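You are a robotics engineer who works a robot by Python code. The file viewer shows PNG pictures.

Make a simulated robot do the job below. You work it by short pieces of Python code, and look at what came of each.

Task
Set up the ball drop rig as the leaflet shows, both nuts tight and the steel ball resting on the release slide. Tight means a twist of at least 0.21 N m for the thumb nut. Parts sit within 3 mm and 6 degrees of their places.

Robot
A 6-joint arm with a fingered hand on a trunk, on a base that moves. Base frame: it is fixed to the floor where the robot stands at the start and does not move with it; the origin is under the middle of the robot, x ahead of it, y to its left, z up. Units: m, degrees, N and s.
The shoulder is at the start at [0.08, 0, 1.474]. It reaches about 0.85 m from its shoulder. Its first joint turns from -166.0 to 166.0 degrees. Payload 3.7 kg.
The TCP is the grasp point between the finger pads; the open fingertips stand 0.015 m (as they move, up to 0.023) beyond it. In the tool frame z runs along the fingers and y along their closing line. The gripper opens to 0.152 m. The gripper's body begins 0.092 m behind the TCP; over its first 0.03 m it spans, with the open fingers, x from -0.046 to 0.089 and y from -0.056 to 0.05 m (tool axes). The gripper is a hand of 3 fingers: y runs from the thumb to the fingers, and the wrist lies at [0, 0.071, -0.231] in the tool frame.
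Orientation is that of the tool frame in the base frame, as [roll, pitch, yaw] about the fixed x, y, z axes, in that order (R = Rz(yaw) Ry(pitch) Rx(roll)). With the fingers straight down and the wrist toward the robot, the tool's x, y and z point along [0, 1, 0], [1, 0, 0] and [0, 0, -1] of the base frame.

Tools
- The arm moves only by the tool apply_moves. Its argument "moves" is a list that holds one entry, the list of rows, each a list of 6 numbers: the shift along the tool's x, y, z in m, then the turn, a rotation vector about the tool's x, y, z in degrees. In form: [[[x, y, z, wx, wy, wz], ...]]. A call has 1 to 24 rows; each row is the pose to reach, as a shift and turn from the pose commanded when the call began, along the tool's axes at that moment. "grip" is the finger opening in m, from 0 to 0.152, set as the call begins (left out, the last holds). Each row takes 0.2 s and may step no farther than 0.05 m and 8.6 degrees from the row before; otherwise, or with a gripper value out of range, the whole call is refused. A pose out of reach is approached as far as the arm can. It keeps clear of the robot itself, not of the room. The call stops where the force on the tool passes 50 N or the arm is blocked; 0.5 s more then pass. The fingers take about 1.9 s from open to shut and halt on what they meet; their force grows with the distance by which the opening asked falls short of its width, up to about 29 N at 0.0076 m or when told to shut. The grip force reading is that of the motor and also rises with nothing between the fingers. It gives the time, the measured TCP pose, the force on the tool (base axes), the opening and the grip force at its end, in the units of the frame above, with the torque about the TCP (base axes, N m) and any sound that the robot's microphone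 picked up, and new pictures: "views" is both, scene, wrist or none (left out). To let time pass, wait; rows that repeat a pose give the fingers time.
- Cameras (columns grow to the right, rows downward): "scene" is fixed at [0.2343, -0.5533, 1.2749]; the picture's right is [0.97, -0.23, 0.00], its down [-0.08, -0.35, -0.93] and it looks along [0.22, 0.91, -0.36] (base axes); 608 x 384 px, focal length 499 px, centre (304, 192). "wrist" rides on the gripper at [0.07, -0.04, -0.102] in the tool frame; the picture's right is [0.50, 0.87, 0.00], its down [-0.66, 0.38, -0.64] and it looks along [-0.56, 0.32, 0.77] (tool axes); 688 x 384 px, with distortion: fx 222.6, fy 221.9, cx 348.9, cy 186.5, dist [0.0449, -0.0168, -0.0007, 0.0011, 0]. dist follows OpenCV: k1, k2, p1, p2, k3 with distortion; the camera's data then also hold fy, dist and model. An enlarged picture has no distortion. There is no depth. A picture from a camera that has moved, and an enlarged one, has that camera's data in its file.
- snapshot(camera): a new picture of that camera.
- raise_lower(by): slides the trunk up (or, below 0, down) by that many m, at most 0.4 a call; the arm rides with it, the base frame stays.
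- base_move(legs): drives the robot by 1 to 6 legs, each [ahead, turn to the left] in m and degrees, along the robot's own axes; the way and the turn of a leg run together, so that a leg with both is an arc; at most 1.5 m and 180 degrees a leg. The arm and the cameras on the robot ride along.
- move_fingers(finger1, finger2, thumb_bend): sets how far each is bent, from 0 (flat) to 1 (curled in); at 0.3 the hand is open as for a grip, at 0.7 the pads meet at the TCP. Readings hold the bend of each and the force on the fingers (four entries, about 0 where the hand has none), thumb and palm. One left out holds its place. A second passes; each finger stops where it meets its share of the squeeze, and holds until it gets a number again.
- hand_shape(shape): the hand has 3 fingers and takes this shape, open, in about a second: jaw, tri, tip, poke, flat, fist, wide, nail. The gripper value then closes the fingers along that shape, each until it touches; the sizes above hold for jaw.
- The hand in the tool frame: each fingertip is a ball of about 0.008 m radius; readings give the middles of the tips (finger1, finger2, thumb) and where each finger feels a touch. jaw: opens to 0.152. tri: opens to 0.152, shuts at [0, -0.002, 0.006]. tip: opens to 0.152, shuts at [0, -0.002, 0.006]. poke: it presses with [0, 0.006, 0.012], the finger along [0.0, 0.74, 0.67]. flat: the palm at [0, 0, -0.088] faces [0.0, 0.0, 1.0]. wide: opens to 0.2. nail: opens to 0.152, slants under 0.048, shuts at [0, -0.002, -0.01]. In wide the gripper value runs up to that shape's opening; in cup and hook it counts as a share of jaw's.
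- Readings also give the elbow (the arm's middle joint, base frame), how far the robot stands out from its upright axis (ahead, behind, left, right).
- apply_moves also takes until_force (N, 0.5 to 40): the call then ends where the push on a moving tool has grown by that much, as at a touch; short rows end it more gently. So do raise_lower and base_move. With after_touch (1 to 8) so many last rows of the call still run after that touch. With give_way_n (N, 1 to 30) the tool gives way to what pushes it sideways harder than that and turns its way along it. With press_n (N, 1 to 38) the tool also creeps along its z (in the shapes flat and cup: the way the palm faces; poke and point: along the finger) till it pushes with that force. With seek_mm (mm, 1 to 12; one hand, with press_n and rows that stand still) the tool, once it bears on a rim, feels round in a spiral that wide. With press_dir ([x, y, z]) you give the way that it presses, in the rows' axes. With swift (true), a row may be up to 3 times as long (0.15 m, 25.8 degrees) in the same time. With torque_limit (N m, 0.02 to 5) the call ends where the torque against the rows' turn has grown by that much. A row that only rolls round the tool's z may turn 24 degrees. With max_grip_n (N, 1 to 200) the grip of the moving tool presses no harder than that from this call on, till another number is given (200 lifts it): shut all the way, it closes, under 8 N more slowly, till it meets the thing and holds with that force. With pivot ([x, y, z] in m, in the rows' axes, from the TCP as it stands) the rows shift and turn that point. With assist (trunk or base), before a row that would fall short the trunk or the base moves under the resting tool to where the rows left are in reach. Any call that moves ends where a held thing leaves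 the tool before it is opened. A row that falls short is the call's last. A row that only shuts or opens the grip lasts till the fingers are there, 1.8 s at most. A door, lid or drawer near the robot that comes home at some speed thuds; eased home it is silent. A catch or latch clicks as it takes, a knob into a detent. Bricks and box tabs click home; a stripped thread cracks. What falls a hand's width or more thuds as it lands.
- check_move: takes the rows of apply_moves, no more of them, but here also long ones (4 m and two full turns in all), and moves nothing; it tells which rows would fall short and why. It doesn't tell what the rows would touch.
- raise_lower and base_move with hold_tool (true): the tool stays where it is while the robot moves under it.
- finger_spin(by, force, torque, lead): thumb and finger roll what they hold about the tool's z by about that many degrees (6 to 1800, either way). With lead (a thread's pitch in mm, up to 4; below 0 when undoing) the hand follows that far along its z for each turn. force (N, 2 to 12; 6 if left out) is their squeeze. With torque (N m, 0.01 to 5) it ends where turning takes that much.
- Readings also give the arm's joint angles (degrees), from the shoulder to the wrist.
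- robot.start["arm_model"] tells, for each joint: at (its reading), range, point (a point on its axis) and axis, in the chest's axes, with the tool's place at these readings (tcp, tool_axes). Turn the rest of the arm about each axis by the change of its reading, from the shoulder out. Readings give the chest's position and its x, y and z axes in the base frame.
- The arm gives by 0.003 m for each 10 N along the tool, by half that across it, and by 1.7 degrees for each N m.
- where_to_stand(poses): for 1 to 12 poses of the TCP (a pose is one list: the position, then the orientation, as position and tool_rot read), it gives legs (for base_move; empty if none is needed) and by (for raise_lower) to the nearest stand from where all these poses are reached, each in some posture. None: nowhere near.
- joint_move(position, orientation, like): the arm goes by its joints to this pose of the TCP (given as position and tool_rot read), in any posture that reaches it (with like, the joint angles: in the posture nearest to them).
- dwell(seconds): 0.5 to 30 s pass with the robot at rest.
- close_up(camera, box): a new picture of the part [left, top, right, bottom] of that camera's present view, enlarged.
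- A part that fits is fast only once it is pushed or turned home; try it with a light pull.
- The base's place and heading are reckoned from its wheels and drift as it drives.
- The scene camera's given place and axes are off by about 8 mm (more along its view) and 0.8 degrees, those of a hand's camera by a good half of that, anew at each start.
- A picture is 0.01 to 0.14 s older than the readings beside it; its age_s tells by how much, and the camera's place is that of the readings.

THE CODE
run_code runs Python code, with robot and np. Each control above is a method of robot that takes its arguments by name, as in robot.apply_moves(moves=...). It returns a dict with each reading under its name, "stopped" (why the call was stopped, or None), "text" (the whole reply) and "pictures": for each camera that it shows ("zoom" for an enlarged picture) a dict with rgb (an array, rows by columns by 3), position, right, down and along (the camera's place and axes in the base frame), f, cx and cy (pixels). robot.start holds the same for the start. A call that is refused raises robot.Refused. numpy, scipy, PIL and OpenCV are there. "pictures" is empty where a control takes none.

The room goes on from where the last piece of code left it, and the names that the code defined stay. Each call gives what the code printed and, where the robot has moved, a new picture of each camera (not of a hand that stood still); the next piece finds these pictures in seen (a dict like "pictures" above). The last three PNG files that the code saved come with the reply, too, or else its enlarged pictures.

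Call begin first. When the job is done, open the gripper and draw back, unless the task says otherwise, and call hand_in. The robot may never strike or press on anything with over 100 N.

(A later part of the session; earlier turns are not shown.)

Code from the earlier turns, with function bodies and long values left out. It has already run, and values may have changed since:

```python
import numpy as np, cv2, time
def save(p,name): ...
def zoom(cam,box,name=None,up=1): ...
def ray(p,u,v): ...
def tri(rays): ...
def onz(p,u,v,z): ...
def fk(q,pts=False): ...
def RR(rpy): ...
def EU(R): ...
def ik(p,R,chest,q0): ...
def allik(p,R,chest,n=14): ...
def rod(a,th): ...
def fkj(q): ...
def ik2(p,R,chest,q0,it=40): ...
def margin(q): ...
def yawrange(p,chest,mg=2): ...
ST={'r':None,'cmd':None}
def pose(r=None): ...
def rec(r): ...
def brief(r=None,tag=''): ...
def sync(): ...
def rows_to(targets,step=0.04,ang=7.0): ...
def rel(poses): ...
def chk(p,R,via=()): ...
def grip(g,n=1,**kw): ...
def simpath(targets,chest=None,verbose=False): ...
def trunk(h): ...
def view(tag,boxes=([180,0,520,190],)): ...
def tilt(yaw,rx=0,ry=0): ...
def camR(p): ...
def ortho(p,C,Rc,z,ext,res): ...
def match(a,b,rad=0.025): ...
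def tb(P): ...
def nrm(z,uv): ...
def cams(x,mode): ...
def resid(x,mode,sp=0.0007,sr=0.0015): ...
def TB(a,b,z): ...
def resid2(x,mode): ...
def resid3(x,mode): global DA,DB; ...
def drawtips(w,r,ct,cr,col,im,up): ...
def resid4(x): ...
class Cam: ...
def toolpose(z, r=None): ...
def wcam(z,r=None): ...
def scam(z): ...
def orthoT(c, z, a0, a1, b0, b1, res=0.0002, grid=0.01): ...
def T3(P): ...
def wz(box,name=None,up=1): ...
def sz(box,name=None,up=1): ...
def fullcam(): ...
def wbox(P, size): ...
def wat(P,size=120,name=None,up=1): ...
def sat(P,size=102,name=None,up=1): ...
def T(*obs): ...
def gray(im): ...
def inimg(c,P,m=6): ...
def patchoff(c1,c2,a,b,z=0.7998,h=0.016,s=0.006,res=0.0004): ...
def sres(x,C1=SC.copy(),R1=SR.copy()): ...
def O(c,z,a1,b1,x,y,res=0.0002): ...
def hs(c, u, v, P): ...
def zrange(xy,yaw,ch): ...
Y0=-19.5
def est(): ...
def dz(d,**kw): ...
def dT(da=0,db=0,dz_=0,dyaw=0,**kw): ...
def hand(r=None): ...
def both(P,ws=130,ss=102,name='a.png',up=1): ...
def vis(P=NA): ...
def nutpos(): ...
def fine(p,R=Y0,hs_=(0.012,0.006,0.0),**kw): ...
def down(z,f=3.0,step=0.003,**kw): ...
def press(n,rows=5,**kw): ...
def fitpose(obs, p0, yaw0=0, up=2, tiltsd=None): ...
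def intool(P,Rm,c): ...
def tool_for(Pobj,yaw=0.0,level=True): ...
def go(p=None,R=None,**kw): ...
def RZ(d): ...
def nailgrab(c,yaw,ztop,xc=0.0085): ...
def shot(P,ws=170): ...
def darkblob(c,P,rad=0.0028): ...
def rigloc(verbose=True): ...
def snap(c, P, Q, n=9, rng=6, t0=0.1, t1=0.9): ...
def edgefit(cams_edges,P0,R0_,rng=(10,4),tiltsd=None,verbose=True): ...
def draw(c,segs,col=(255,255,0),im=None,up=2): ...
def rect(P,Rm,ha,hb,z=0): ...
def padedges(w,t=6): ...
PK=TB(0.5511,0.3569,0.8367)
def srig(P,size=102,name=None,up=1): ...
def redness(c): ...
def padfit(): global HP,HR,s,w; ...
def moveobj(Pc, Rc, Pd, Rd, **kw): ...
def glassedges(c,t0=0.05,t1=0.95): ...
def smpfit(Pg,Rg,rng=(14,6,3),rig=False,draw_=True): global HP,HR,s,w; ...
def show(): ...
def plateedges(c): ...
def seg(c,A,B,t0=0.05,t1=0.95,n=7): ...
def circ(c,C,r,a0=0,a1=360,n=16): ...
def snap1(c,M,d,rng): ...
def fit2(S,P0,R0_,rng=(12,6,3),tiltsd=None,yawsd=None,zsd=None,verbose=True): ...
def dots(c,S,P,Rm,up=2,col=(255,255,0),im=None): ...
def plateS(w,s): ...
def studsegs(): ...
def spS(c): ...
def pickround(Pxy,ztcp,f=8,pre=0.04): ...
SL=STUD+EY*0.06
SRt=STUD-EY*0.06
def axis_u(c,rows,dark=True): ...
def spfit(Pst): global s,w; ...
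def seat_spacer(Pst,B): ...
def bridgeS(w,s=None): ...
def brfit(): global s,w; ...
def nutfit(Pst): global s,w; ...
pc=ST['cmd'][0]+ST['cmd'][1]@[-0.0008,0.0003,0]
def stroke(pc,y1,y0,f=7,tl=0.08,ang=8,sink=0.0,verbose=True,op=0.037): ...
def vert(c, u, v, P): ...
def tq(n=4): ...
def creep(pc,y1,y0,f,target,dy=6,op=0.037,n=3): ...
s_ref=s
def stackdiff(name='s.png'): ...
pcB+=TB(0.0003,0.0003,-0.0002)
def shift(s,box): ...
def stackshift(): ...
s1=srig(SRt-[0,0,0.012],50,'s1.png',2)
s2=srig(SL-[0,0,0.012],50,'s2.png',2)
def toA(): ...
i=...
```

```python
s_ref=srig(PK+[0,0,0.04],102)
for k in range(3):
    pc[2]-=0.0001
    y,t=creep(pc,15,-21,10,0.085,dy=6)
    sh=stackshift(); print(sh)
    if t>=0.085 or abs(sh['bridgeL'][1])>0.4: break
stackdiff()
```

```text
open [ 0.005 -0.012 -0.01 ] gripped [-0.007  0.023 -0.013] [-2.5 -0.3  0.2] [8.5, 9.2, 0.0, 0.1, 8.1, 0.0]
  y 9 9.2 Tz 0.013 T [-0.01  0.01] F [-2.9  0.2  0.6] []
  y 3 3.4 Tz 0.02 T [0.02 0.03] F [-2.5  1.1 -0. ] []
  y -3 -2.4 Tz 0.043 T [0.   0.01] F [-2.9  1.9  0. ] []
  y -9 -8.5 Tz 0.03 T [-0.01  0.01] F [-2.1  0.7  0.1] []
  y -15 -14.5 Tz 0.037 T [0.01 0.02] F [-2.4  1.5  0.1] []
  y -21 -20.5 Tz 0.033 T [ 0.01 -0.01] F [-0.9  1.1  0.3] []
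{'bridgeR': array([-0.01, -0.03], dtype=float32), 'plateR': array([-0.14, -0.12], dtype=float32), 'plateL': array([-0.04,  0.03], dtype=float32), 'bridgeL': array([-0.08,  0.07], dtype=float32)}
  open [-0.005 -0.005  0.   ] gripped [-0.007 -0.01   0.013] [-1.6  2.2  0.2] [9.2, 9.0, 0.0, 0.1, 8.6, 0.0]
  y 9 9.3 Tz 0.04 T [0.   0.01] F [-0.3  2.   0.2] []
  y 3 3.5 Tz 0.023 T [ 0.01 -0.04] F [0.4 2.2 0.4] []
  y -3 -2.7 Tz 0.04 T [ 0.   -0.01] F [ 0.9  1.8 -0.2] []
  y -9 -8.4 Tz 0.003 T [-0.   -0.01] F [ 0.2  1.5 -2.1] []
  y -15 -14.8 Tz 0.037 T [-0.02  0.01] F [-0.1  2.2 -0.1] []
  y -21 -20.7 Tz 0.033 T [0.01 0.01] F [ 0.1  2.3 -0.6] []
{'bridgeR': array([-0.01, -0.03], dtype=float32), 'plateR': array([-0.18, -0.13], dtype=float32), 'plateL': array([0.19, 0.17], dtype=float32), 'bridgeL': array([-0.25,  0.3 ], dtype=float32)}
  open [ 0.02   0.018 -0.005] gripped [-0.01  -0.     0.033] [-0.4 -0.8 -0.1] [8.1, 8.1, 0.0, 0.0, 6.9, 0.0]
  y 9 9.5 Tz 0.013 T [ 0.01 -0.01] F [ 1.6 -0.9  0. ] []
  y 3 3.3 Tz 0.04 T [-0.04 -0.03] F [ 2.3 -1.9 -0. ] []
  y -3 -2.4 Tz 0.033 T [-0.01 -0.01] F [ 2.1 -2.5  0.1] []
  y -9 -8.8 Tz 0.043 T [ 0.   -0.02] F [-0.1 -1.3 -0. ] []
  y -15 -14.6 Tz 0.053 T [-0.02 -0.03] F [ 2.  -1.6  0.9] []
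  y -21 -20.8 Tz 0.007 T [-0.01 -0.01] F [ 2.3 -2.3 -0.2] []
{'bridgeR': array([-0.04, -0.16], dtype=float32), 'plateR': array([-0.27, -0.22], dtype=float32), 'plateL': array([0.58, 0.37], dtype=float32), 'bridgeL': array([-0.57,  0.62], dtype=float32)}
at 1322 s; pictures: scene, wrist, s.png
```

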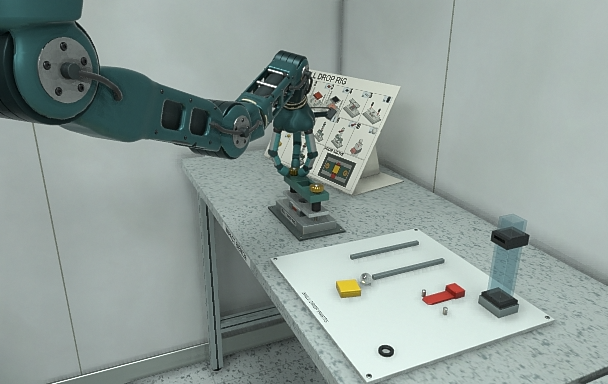

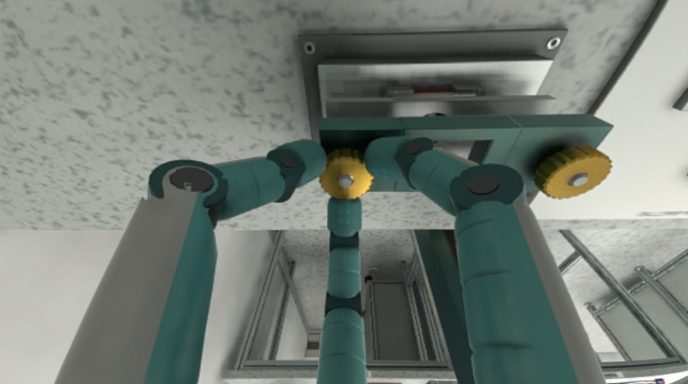

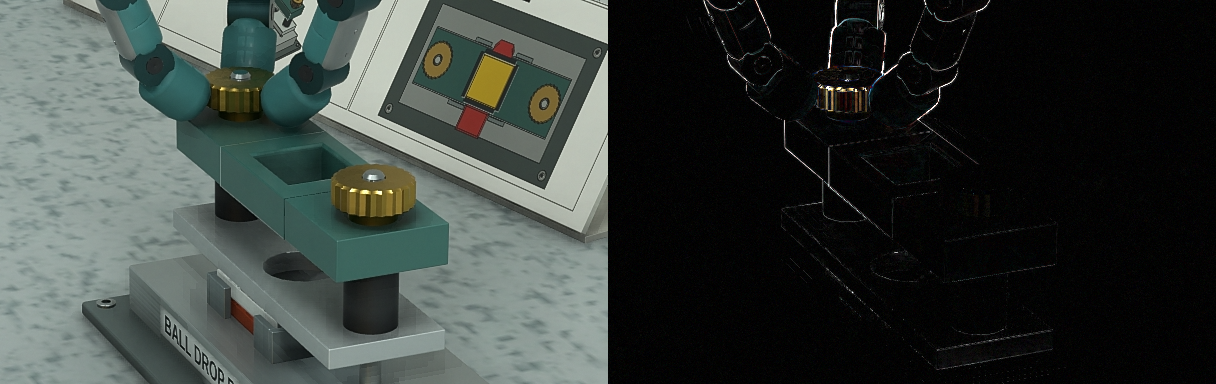

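```python
def toB():
    grip(0.048,3)
    go(np.r_[ST['cmd'][0][:2],0.95],Y0,step=0.01)
    go(TB(0.5511,0.36,0.95),Y0,step=0.02)
    trunk(1.27)
    go(np.r_[pcB[:2],0.95],Y0,step=0.02); go(pcB+[0,0,0.012],Y0,step=0.008); go(pcB,Y0,step=0.004,hold=1); hand()
toB()
for k in range(2):
    y,t=creep(pcB,38,-26,14,0.10,dy=6)
    sh=stackshift(); print(sh)
    if t>=0.10: break
stackdiff()
```

```text
trunk [0.0007, 0.0001, 1.2685] None moved [-0.0006 -0.     -0.0012]
  T [0.5516 0.2988 0.9082] rot [-179.9, 0.3, -19.2] F [-0.1, 0.2, 0.4] Tq [0.01, -0.03, -0.01] op 0.0474 gf 0.1 ff [0.1, 0.0, 0.1, 0.0, 0.0, 0.1] r [32.3, 32.7, 31.9] z [5.9, 5.6, 6.1] touch None stop: None []
  open [ 0.002  0.012 -0.01 ] gripped [-0.02   0.01  -0.007] [-0.2 -2.   0.3] [11.5, 12.5, 0.0, 0.0, 11.3, 0.0]
  y 32 32.2 Tz 0.043 T [-0.01  0.02] F [-0.9 -0.8  0.3] []
  y 26 26.2 Tz 0.033 T [-0.03  0.04] F [-0.6 -0.7 -0.1] []
  y 20 20.2 Tz 0.02 T [-0.02  0.05] F [-1.3 -3.   0.2] []
  y 14 14.3 Tz 0.037 T [-0.02  0.01] F [-2.1 -3.4  0.1] []
  y 8 8.2 Tz 0.043 T [-0.03  0.05] F [-1.7 -2.9  0.3] []
  y 2 2.2 Tz -0.003 T [0.   0.02] F [-0.8 -1.8 -0.1] []
  y -4 -3.8 Tz 0.053 T [-0.02  0.01] F [-0.8 -2.5 -0.3] []
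  y -10 -9.8 Tz 0.027 T [-0.01  0.03] F [-2.  -2.3  0.3] []
  y -16 -16.0 Tz 0.0 T [0.   0.02] F [-1.9 -3.2  0.4] []
  y -22 -22.0 Tz 0.037 T [-0.02  0.  ] F [-1.9 -3.4  0.1] []
  y -26 -26.0 Tz 0.033 T [-0.03  0.01] F [-2.  -2.4  0.2] []
{'bridgeR': array([-0.4 ,  0.41], dtype=float32), 'plateR': array([-0.65,  0.48], dtype=float32), 'plateL': array([0.96, 0.07], dtype=float32), 'bridgeL': array([-0.58,  0.66], dtype=float32)}
  open [ 0.022  0.008 -0.008] gripped [-0.007 -0.033 -0.027] [ 1.  -0.6 -0. ] [13.3, 12.3, 0.0, 0.0, 10.5, 0.0]
  y 32 32.2 Tz 0.05 T [-0.02 -0.  ] F [ 0.4 -0.5 -0.3] []
  y 26 25.9 Tz 0.043 T [-0.   -0.02] F [-0.   0.2 -0.3] []
  y 20 20.3 Tz 0.04 T [0.01 0.01] F [-0.6 -1.1  0.1] []
  y 14 14.0 Tz 0.047 T [ 0.03 -0.02] F [ 1.7 -1.9 -0.3] []
  y 8 7.9 Tz 0.057 T [ 0.03 -0.01] F [ 2.1 -3.5  0.6] []
  y 2 2.1 Tz 0.03 T [ 0.03 -0.01] F [ 2.8 -1.9 -0.2] []
  y -4 -3.8 Tz 0.063 T [-0.04 -0.02] F [ 1.8 -3.1 -0.1] []
  y -10 -10.0 Tz 0.053 T [-0.01 -0.02] F [ 1.5 -3.5  0.4] []
  y -16 -15.9 Tz 0.037 T [ 0.   -0.02] F [ 3.4 -2.3 -0.7] []
  y -22 -21.9 Tz 0.063 T [-0.02 -0.01] F [ 2.1 -3.4  0.2] []
  y -26 -25.9 Tz 0.05 T [-0.01 -0.  ] F [ 1.2 -3.   0.4] []
{'bridgeR': array([0.62, 0.74], dtype=float32), 'plateR': array([0.37, 0.76], dtype=float32), 'plateL': array([ 1.82, -0.02], dtype=float32), 'bridgeL': array([-0.61,  0.62], dtype=float32)}
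at 1409 s; pictures: scene, wrist, s.png
```

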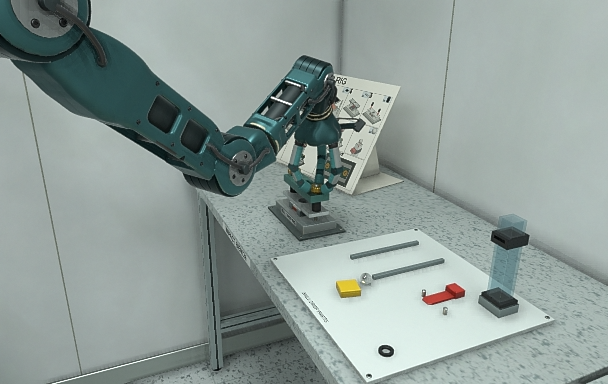

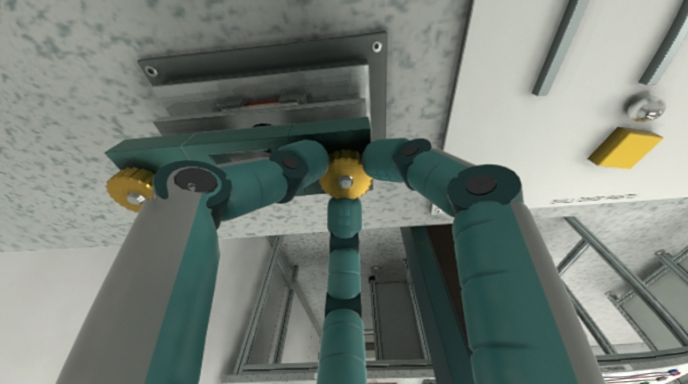

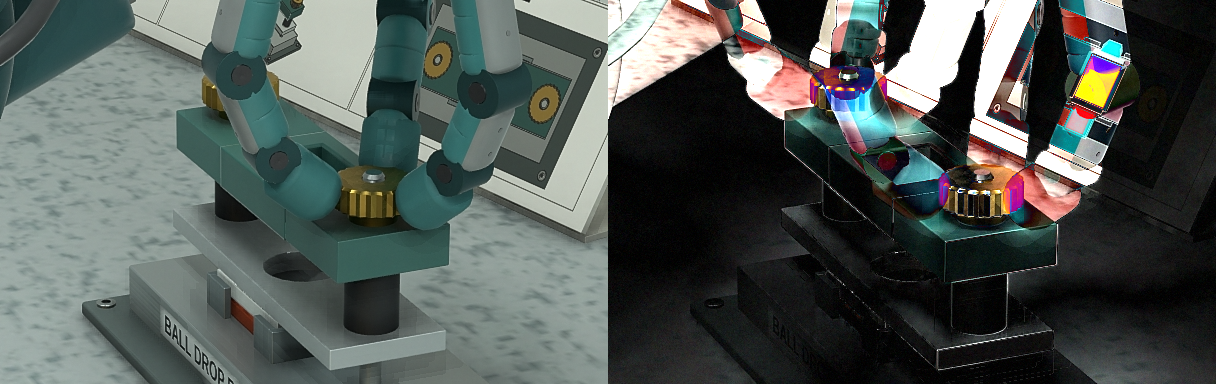

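```python
pcB+=TB(0.0001,-0.0005,-0.0001)
y,t=creep(pcB,38,-26,18,0.13,dy=5)
print(stackshift()); stackdiff()
```

```text
open [-0.005 -0.002 -0.017] gripped [-0.007 -0.003 -0.053] [-1.7 -1.  -0.5] [15.4, 16.9, 0.0, 0.1, 16.5, 0.0]
  y 33 33.3 Tz 0.047 T [ 0. -0.] F [-1.  -1.3 -0.8] []
  y 28 28.2 Tz 0.033 T [-0.01  0.02] F [-1.3 -0.9 -1.3] []
  y 23 23.2 Tz 0.043 T [ 0.02 -0.02] F [-1.6 -1.7 -1.6] []
  y 18 18.3 Tz 0.07 T [-0.   -0.03] F [ 1.5 -2.2 -0.9] []
  y 13 13.3 Tz 0.077 T [-0.01 -0.03] F [ 1.9 -2.1 -0.8] []
  y 8 8.3 Tz 0.097 T [-0.02 -0.02] F [ 2.2 -2.1 -0.7] []
  y 3 3.2 Tz 0.067 T [0.01 0.  ] F [ 1.4 -2.1 -0.6] []
  y -2 -1.7 Tz 0.073 T [-0.01 -0.02] F [ 2.3 -2.6 -0.6] []
  y -7 -6.6 Tz 0.097 T [0.02 0.01] F [ 2.  -2.2 -1.1] []
  y -12 -11.6 Tz 0.07 T [ 0.01 -0.01] F [ 1.4 -2.7 -0.6] []
  y -17 -16.6 Tz 0.097 T [-0.01 -0.02] F [ 1.3 -2.8 -1. ] []
  y -22 -22.0 Tz 0.11 T [-0.02 -0.  ] F [ 1.8 -1.9 -1.1] []
  y -26 -25.7 Tz 0.11 T [-0.01 -0.01] F [ 1.5 -2.2 -0.3] []
{'bridgeR': array([0.64, 1.22], dtype=float32), 'plateR': array([0.38, 1.14], dtype=float32), 'plateL': array([ 1.77, -0.14], dtype=float32), 'bridgeL': array([-0.49,  0.49], dtype=float32)}
at 1453 s; pictures: scene, wrist, s.png
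```

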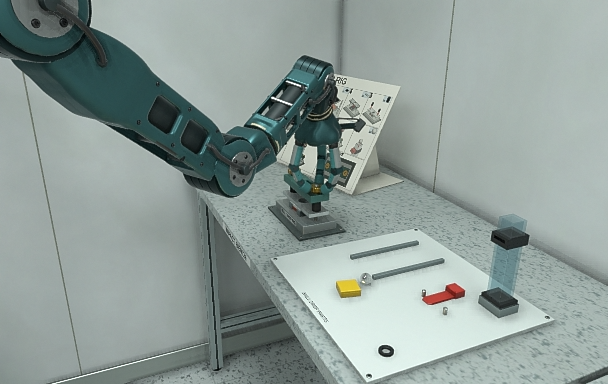

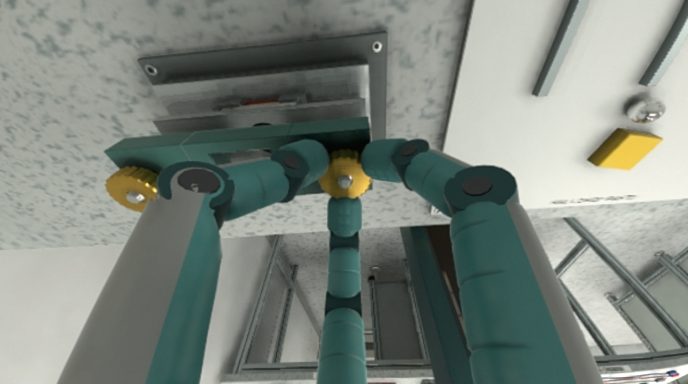

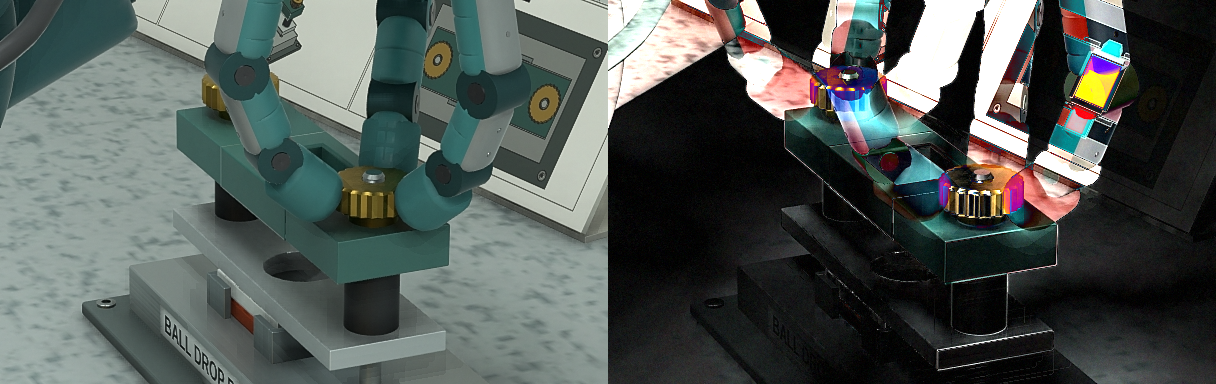

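```python
def toA():
    grip(0.048,3)
    go(np.r_[ST['cmd'][0][:2],0.95],Y0,step=0.01)
    go(TB(0.5511,0.37,0.95),Y0,step=0.02)
    trunk(1.205)
    go(np.r_[pc[:2],0.95],Y0,step=0.02); go(pc+[0,0,0.012],Y0,step=0.008); go(pc,Y0,step=0.004,hold=1); hand()
print(T3(pc))
toA()
for k in range(4):
    y,t=creep(pc,15,-21,20,0.18,dy=9,n=4)
    if t>=0.18: break
print(stackshift()); stackdiff()
```

```text
[0.5503 0.417  0.9068]
trunk [0.0005, 0.0007, 1.2087] None moved [0.0005 0.0027 0.0027]
  T [0.5491 0.4155 0.9064] rot [179.8, -0.1, -19.2] F [0.2, -0.3, -0.2] Tq [-0.02, -0.02, 0.0] op 0.0482 gf 0.0 ff [0.0, 0.0, 0.0, 0.0, 0.1, 0.1] r [33.1, 32.7, 33.6] z [5.2, 6.2, 5.8] touch None stop: None []
  open [-0.018  0.007 -0.01 ] gripped [ 0.045 -0.012  0.035] [-0.2  1.2 -0.1] [12.4, 11.3, 0.0, 0.1, 13.8, 0.0]
  y 6 6.5 Tz 0.07 T [ 0.04 -0.02] F [ 0.7  3.  -0.4] []
  y -3 -3.0 Tz 0.07 T [ 0.03 -0.01] F [-2.4  1.3 -0.4] []
  y -12 -11.7 Tz 0.09 T [0.06 0.02] F [-2.6  2.8  0.3] []
  y -21 -20.7 Tz 0.092 T [ 0.02 -0.02] F [-0.   2.7 -0.4] []
  open [-0.002 -0.002 -0.01 ] gripped [ 0.02   0.015 -0.002] [ 0.2  0.9 -0.1] [12.4, 12.2, 0.1, 0.0, 13.0, 0.0]
  y 6 6.3 Tz 0.068 T [-0.01  0.02] F [-0.1  0.1 -0.3] []
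  y -3 -2.7 Tz 0.082 T [-0.01 -0.  ] F [ 0.1 -0.2 -0.3] []
  y -12 -11.5 Tz 0.075 T [0.01 0.  ] F [ 0.   2.  -0.1] []
  y -21 -20.8 Tz 0.12 T [0.   0.04] F [-2.7  0.  -0.2] []
  open [-0.003 -0.012 -0.012] gripped [ 0.005 -0.028 -0.025] [ 1.4 -1.  -0.4] [13.9, 10.3, 0.0, 0.0, 10.9, 0.0]
  y 6 6.6 Tz 0.1 T [-0.03 -0.01] F [ 2.2 -1.1  0.1] []
  y -3 -2.7 Tz 0.098 T [0.02 0.01] F [-0.1 -1.2  0.1] []
  y -12 -11.7 Tz 0.128 T [0.05 0.02] F [-1.2 -0.9 -0.1] []
  y -21 -20.6 Tz 0.12 T [0.02 0.04] F [-1.2 -0.5 -0.3] []
  open [ 0.012  0.015 -0.008] gripped [ 0.042  0.012 -0.065] [-1.3  1.8  0.6] [16.7, 17.5, 0.0, 0.1, 19.1, 0.0]
  y 6 6.4 Tz 0.145 T [0.04 0.04] F [-2.7 -0.2  0.2] []
  y -3 -2.6 Tz 0.15 T [0.02 0.03] F [-1.  -0.7 -0. ] []
  y -12 -11.8 Tz 0.162 T [0.   0.01] F [-1.4 -1.  -0.3] []
  y -21 -20.6 Tz 0.162 T [ 0.01 -0.01] F [-0.8 -1.   0.4] []
{'bridgeR': array([0.72, 0.97], dtype=float32), 'plateR': array([0.57, 0.59], dtype=float32), 'plateL': array([0.43, 0.7 ], dtype=float32), 'bridgeL': array([0.23, 1.19], dtype=float32)}
at 1556 s; pictures: scene, wrist, s.png
```

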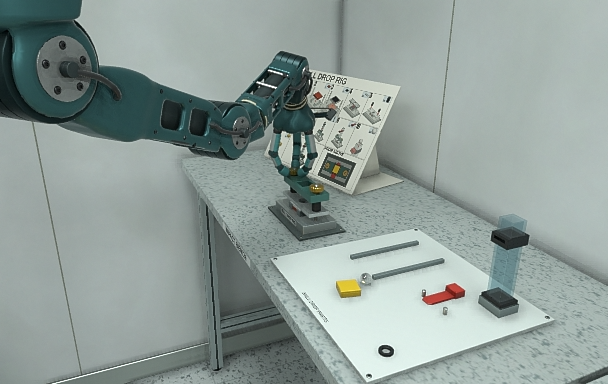

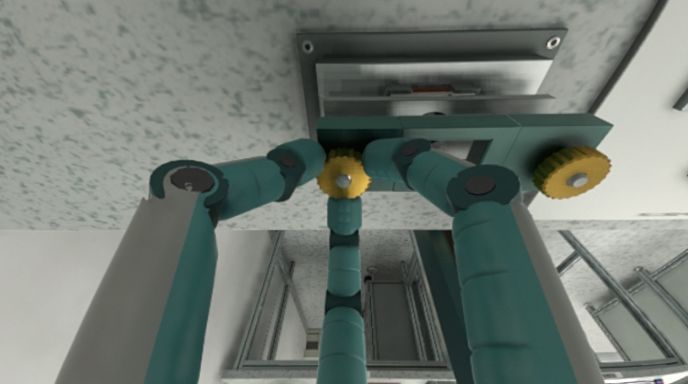

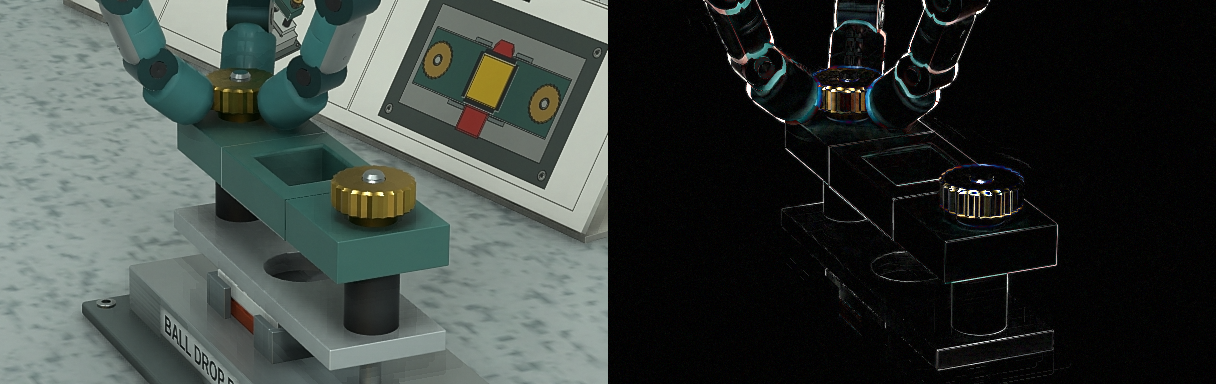

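```python
y,t=creep(pc,15,-21,22,0.21,dy=9,n=4)
toB()
for k in range(3):
    y,t=creep(pcB,38,-26,25,0.255,dy=8,n=4)
    if t>=0.255: break
print(stackshift()); stackdiff()
```

```text
open [ 0.01  -0.02  -0.005] gripped [-0.002 -0.015 -0.085] [ 0.5  0.3 -0.4] [20.3, 18.6, 0.0, 0.0, 19.8, 0.0]
  y 6 6.6 Tz 0.208 T [0.01 0.01] F [-0.5  0.4  0.2] []
  y -3 -2.4 Tz 0.21 T [ 0.02 -0.01] F [-0.1  2.  -0. ] []
trunk [0.0004, -0.0001, 1.2661] None moved [-0.0008 -0.0017 -0.0004]
  T [0.551  0.2951 0.9072] rot [-180.0, -0.3, -19.4] F [-0.5, 0.5, -0.5] Tq [-0.01, 0.0, 0.01] op 0.049 gf 0.1 ff [0.1, 0.0, 0.0, 0.0, 0.1, 0.0] r [32.8, 32.6, 32.1] z [6.3, 5.9, 6.8] touch None stop: None []
  open [-0.01  -0.005 -0.008] gripped [ 0.022  0.02  -0.072] [-1.9  2.  -0.1] [21.0, 21.2, 0.0, 0.0, 24.8, 0.0]
  y 30 30.5 Tz 0.152 T [0.03 0.03] F [-2.   1.6 -0.4] []
  y 22 22.5 Tz 0.18 T [0.03 0.01] F [-2.7  0.1 -0.2] []
  y 14 14.6 Tz 0.195 T [0.03 0.03] F [-3.4  0.3 -0.2] []
  y 6 6.4 Tz 0.2 T [0.04 0.02] F [-3.5 -0.  -0.1] []
  y -2 -1.4 Tz 0.222 T [0.02 0.02] F [-2.6  0.1  0.1] []
  y -10 -9.8 Tz 0.232 T [ 0.03 -0.01] F [-3.2  0.2  0. ] []
  y -18 -17.4 Tz 0.252 T [0.01 0.  ] F [-3.  -0.7  0. ] []
  y -26 -25.6 Tz 0.278 T [0.04 0.02] F [-3.  -0.1  0.1] []
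{'bridgeR': array([-0.45,  1.55], dtype=float32), 'plateR': array([-0.82,  1.4 ], dtype=float32), 'plateL': array([2.58, 0.26], dtype=float32), 'bridgeL': array([0.08, 1.26], dtype=float32)}
at 1620 s; pictures: scene, wrist, s.png
```

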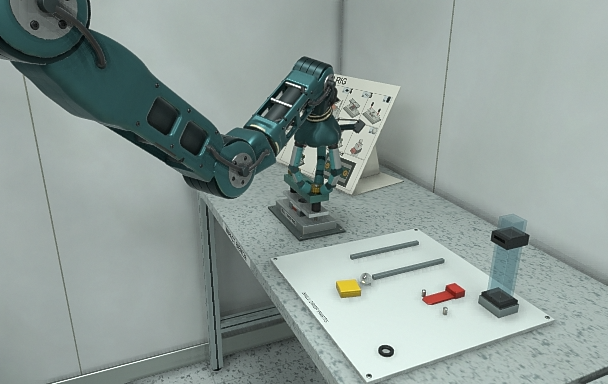

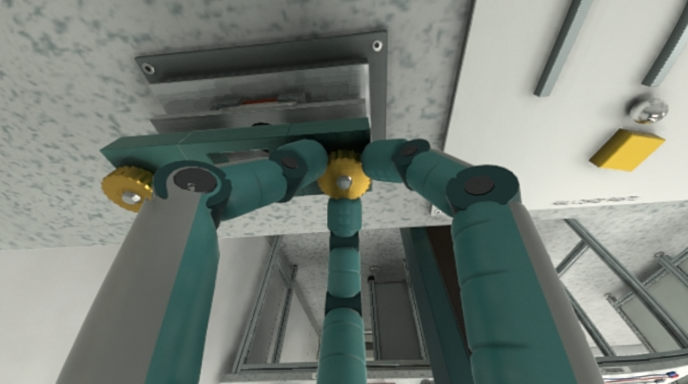

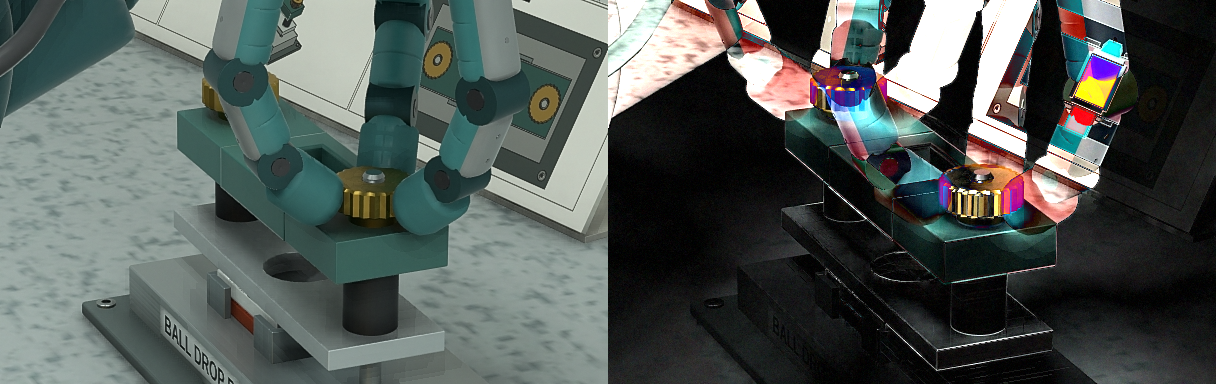

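```python
toA()
for k in range(3):
    y,t=creep(pc,15,-21,27,0.30,dy=6,n=4)
    if t>=0.30: break
print(tq(8))
print(stackshift()); stackdiff()
```

```text
trunk [0.0011, 0.0006, 1.2074] None moved [ 0.0006 -0.0007  0.0006]
  T [0.5486 0.4176 0.9059] rot [-179.9, -0.1, -19.5] F [0.1, 0.3, 0.7] Tq [0.01, -0.02, 0.01] op 0.0486 gf 0.0 ff [0.0, 0.1, 0.0, 0.0, 0.0, 0.0] r [31.5, 31.8, 31.9] z [6.4, 5.6, 6.4] touch None stop: None []
  open [-0.002 -0.002  0.008] gripped [-0.053 -0.008  0.062] [-1.5  1.1  0. ] [26.2, 24.8, 0.1, 0.1, 22.1, 0.1]
  y 9 9.3 Tz 0.13 T [0.02 0.01] F [0.1 2.4 0.5] []
  y 3 3.2 Tz 0.125 T [ 0.02 -0.03] F [ 2.6 -0.8  0. ] []
  y -3 -2.5 Tz 0.215 T [-0.02 -0.02] F [ 2.4 -0.8  0. ] []
  y -9 -8.6 Tz 0.248 T [-0.02 -0.03] F [ 2.4 -0.8  0.3] []
  y -15 -14.6 Tz 0.255 T [-0.03 -0.02] F [ 2.5 -0.2  0.8] []
  y -21 -20.3 Tz 0.285 T [-0.02 -0.04] F [ 2.1 -0.7  0.2] []
  open [-0.012 -0.025 -0.018] gripped [-0.025  0.005 -0.08 ] [-1.2 -1.9 -0.2] [23.2, 23.6, 0.1, 0.0, 22.3, 0.1]
  y 9 9.5 Tz 0.245 T [-0.    0.02] F [-0.6 -1.5  0.1] []
  y 3 3.7 Tz 0.283 T [-0.    0.01] F [ 1.8 -2.   0.1] []
  y -3 -2.7 Tz 0.308 T [-0.01 -0.02] F [ 1.2 -1.4  0.2] []
(array([-0.0238, -0.0225,  0.305 ]), array([ 1.725, -1.825,  0.15 ]), [])
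{'bridgeR': array([-0.27,  1.46], dtype=float32), 'plateR': array([-0.58,  1.02], dtype=float32), 'plateL': array([0.37, 0.76], dtype=float32), 'bridgeL': array([0.36, 1.31], dtype=float32)}
at 1684 s; pictures: scene, wrist, s.png
```

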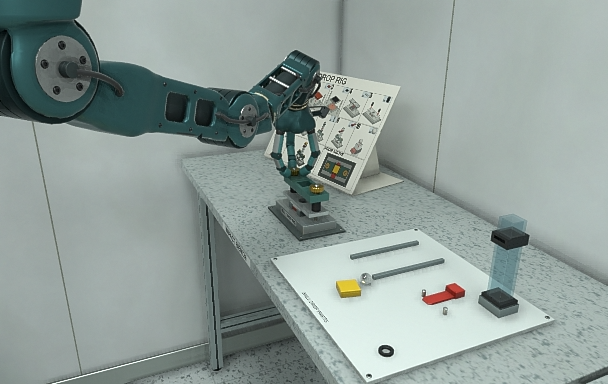

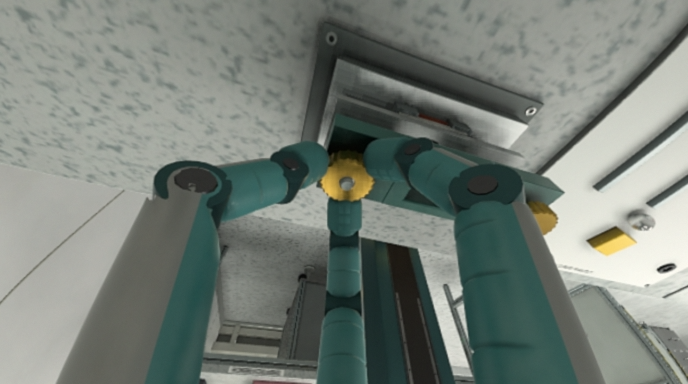

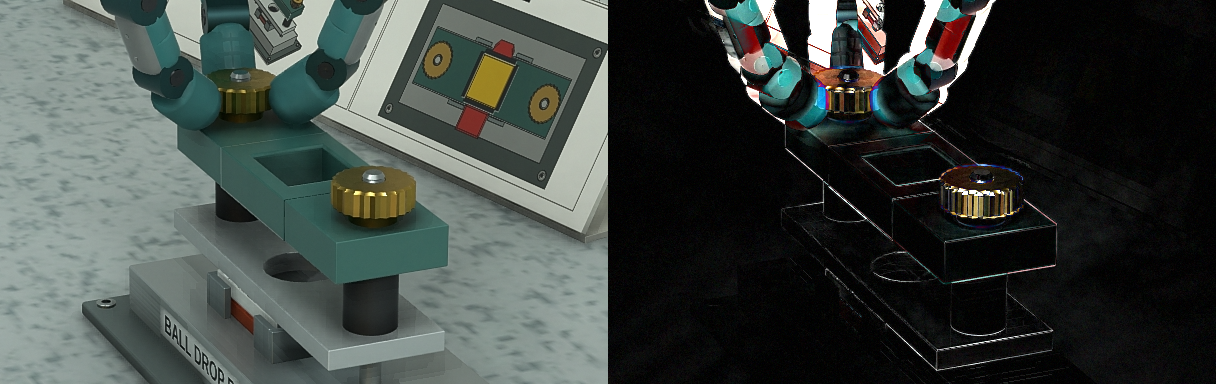

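```python
toB()
y,t=creep(pcB,30,-22,27,0.295,dy=4,n=5)
print(tq(8))
grip(0.048,3); go(np.r_[pcB[:2],0.975],Y0,step=0.01)
s=srig(PK+[0,0,0.04],102,'s.png',2)
```

```text
trunk [0.0, 0.0005, 1.2648] None moved [ 0.0002 -0.0003 -0.0014]
  T [0.5504 0.2993 0.9083] rot [179.7, -0.3, -19.7] F [0.3, 0.4, -0.2] Tq [0.02, 0.02, -0.01] op 0.049 gf 0.0 ff [0.0, 0.2, 0.0, 0.1, 0.0, 0.0] r [32.1, 32.6, 31.7] z [5.8, 5.6, 5.9] touch None stop: None []
  open [-0.005  0.005 -0.008] gripped [-0.02  -0.01   0.116] [-0.5 -0.4  0.2] [23.4, 24.7, 0.0, 0.1, 24.7, 0.1]
  y 26 26.2 Tz 0.27 T [-0.03  0.01] F [-2.6 -0.3 -0.2] []
  y 22 22.2 Tz 0.296 T [-0.02  0.  ] F [-3.1  0.1 -0.2] []
(array([0.    , 0.0225, 0.2975]), array([-2.3625,  0.35  ,  0.0625]), [])
at 1720 s; pictures: scene, wrist, s.png
```

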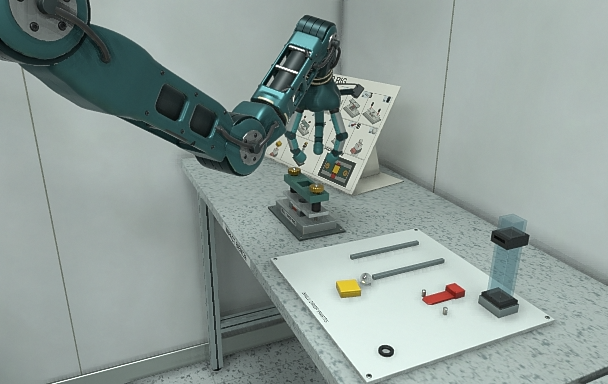

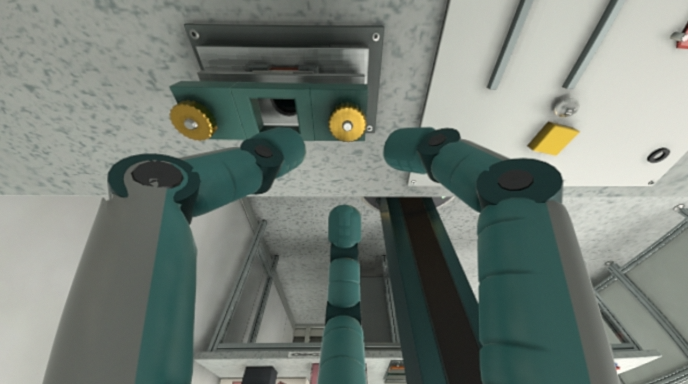

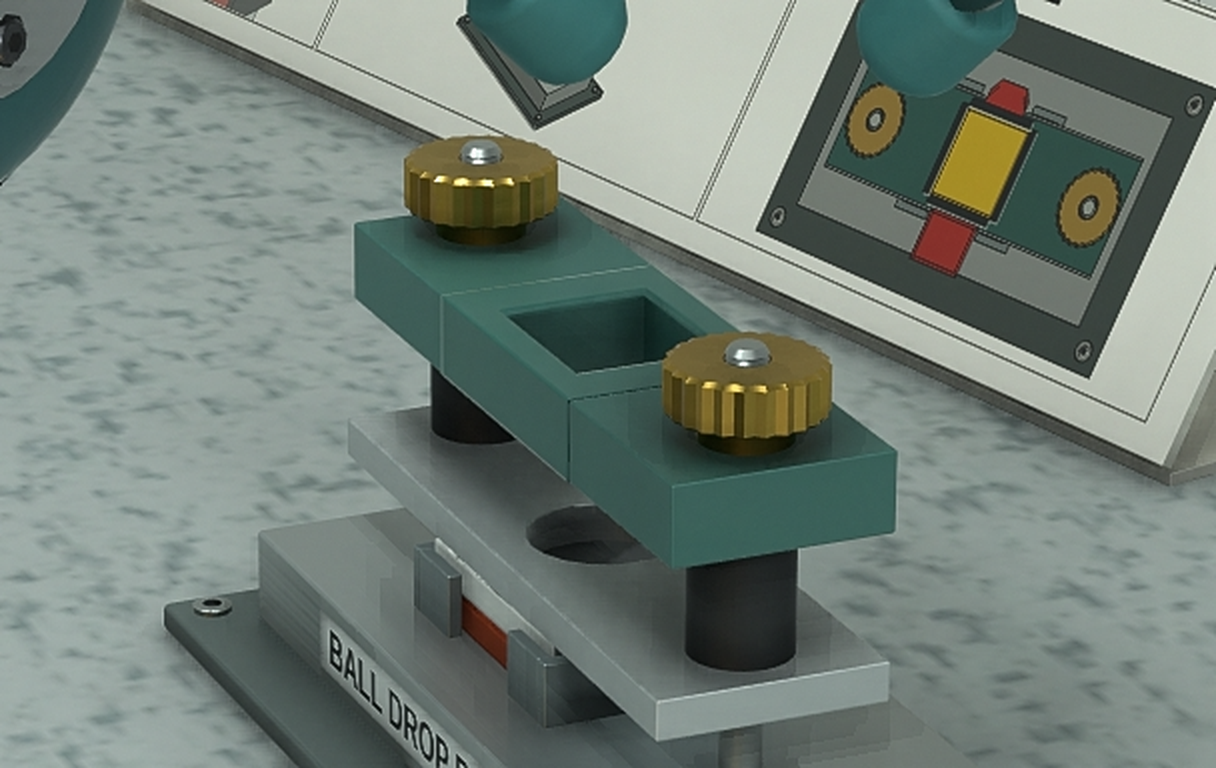

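```python
go(TB(0.55,0.2,1.0),Y0,step=0.03)
trunk(1.36)
print(simpath([(ST['cmd'][0],Y0),(TB(0.60,0.05,1.03),Y0),(TB(0.66,-0.09,1.03),Y0),(TB(0.691,-0.091,1.0),Y0),(TB(0.691,-0.091,0.93),Y0)]))
go(TB(0.60,0.05,1.03),Y0,step=0.03)
go(TB(0.665,-0.091,1.03),Y0,step=0.02,hold=1); hand()
a=sz([285,110,387,174],'l1.png',2)
b=sz([280,66,400,142],'l2.png',2)
c=sz([310,148,372,196],'l3.png',2)
```

```text
trunk [-0.0001, -0.0008, 1.3633] None moved [-0.0019  0.0011 -0.0007]
(-99, (array([0.696, 0.036, 0.977]), array([  3.,  74.,   0.,   3.,  41., -69.,  94.])), array([  3.,  70.,   0.,   3.,  41., -66.,  92.]))
  T [ 0.6665 -0.0897  1.0312] rot [-179.9, -0.1, -19.8] F [0.2, 0.1, 0.1] Tq [0.01, 0.01, -0.02] op 0.0483 gf 0.1 ff [0.0, 0.1, 0.0, 0.1, 0.0, 0.1] r [32.2, 32.5, 31.4] z [6.3, 6.7, 5.7] touch None stop: None []
at 1728 s; pictures: scene, wrist, l1.png, l2.png, l3.png
```

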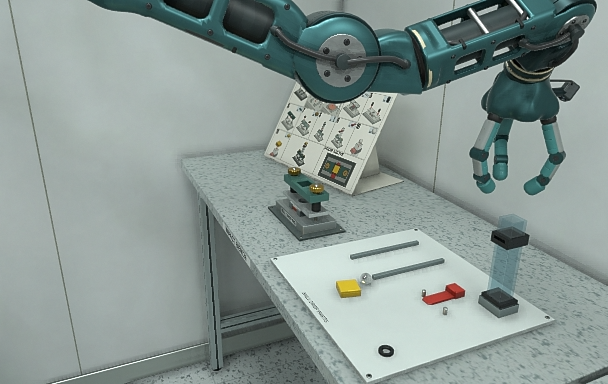

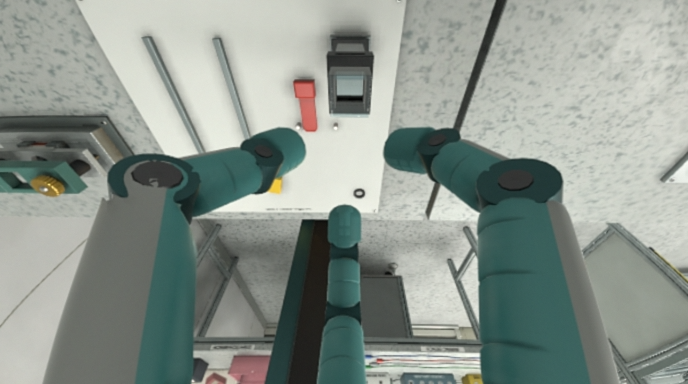

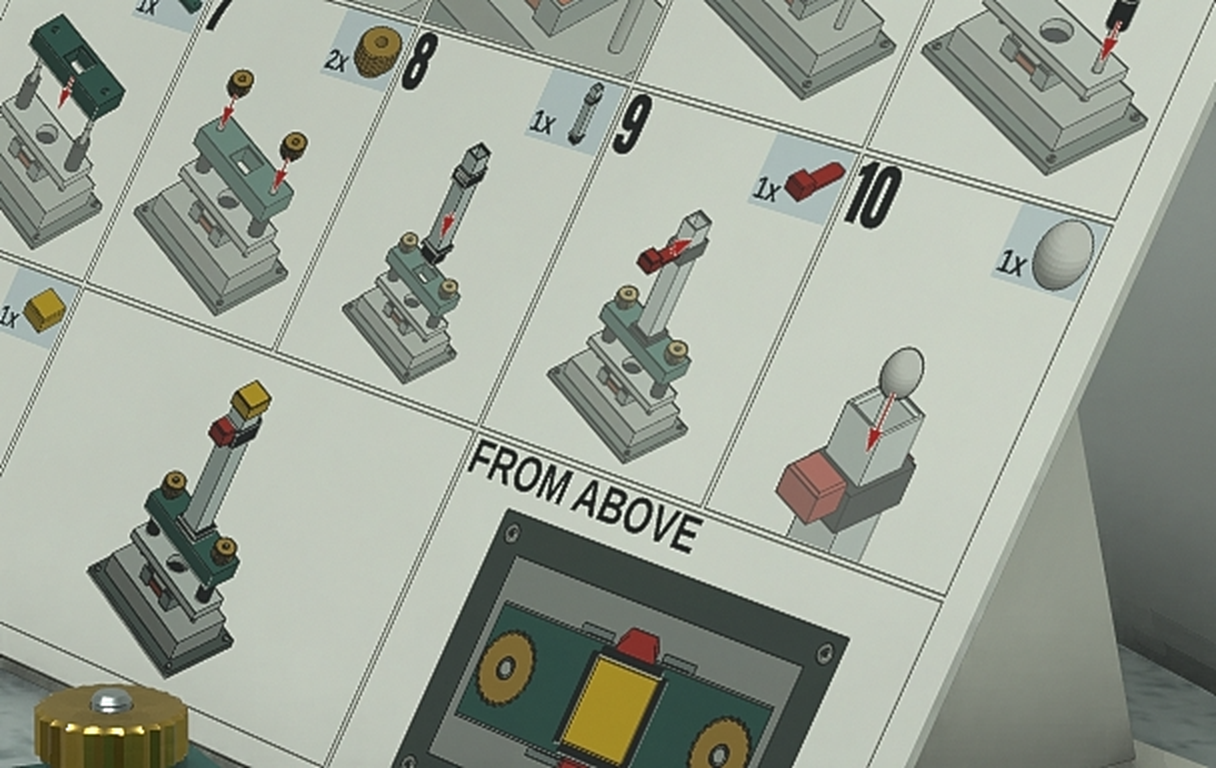

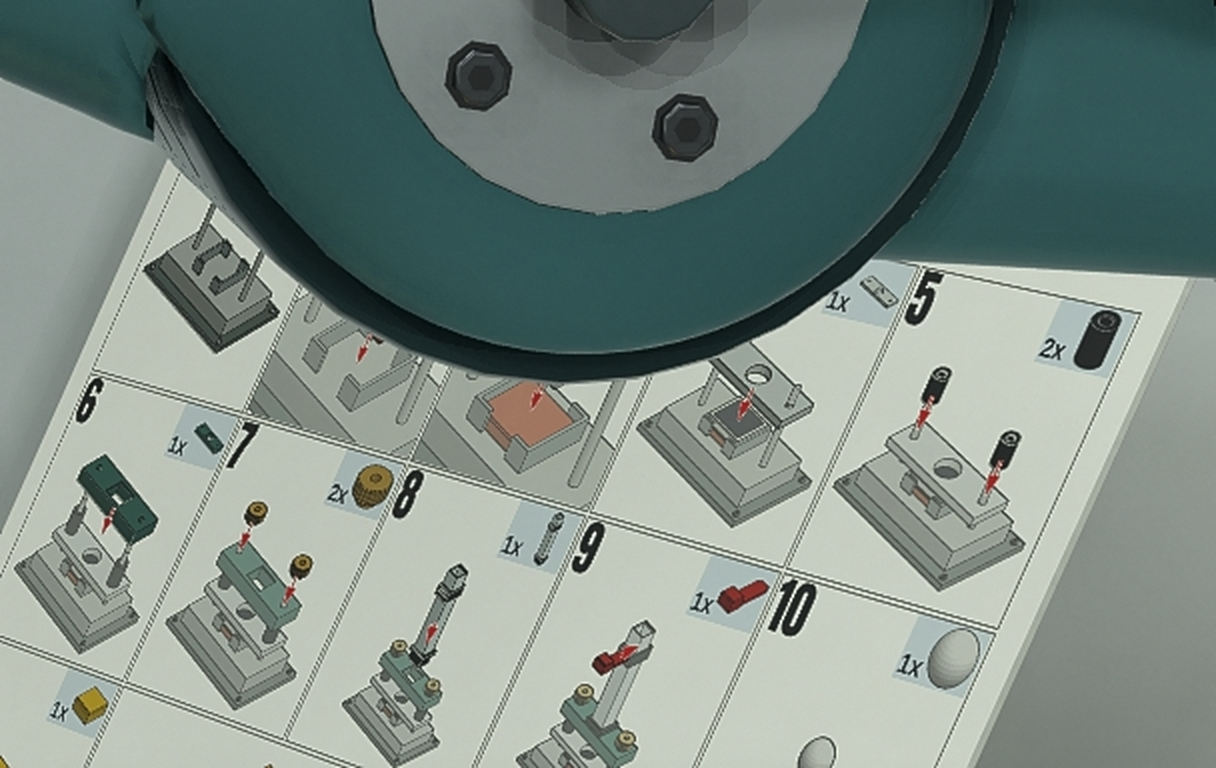

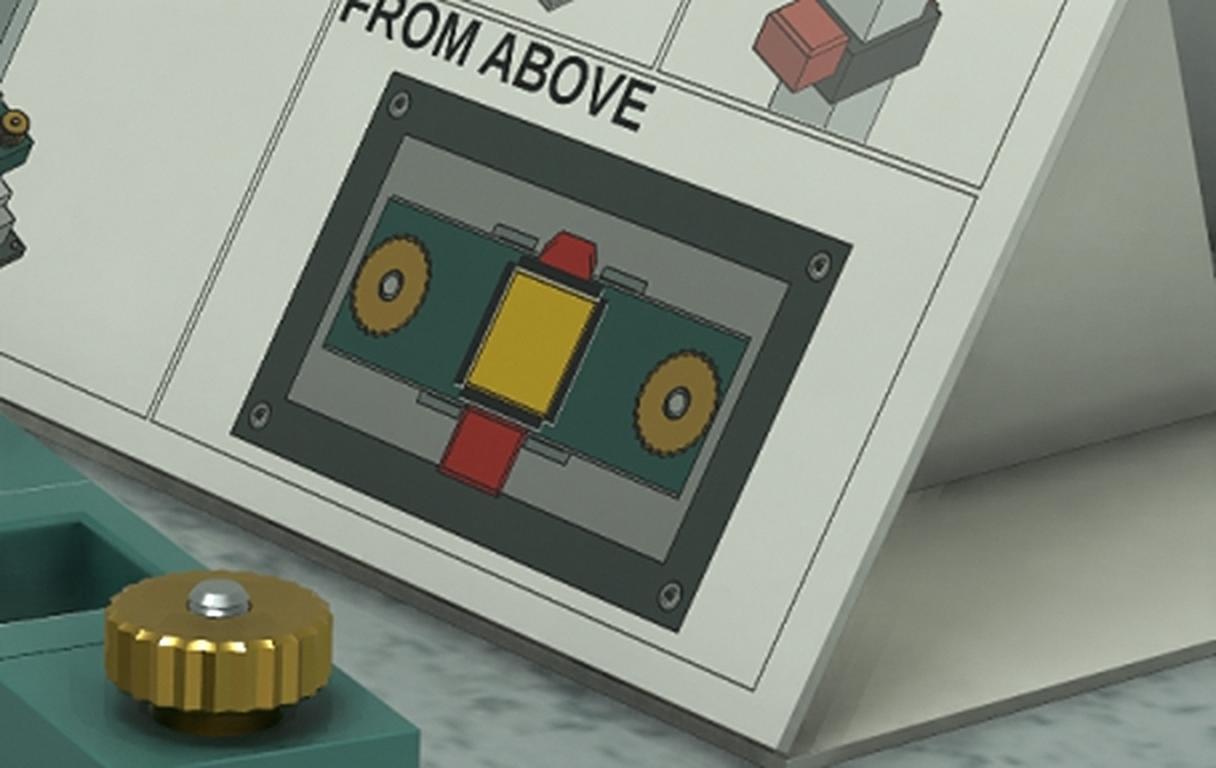

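```python
w=wat(TB(0.691,-0.091,0.91),190,'w.png',2)
s1=sat(TB(0.691,-0.091,0.945),102,'s1.png',2)
s2=sat(TB(0.691,-0.091,0.83),102,'s2.png',2)
```

```text
at 1728 s; pictures: w.png, s1.png, s2.png
```

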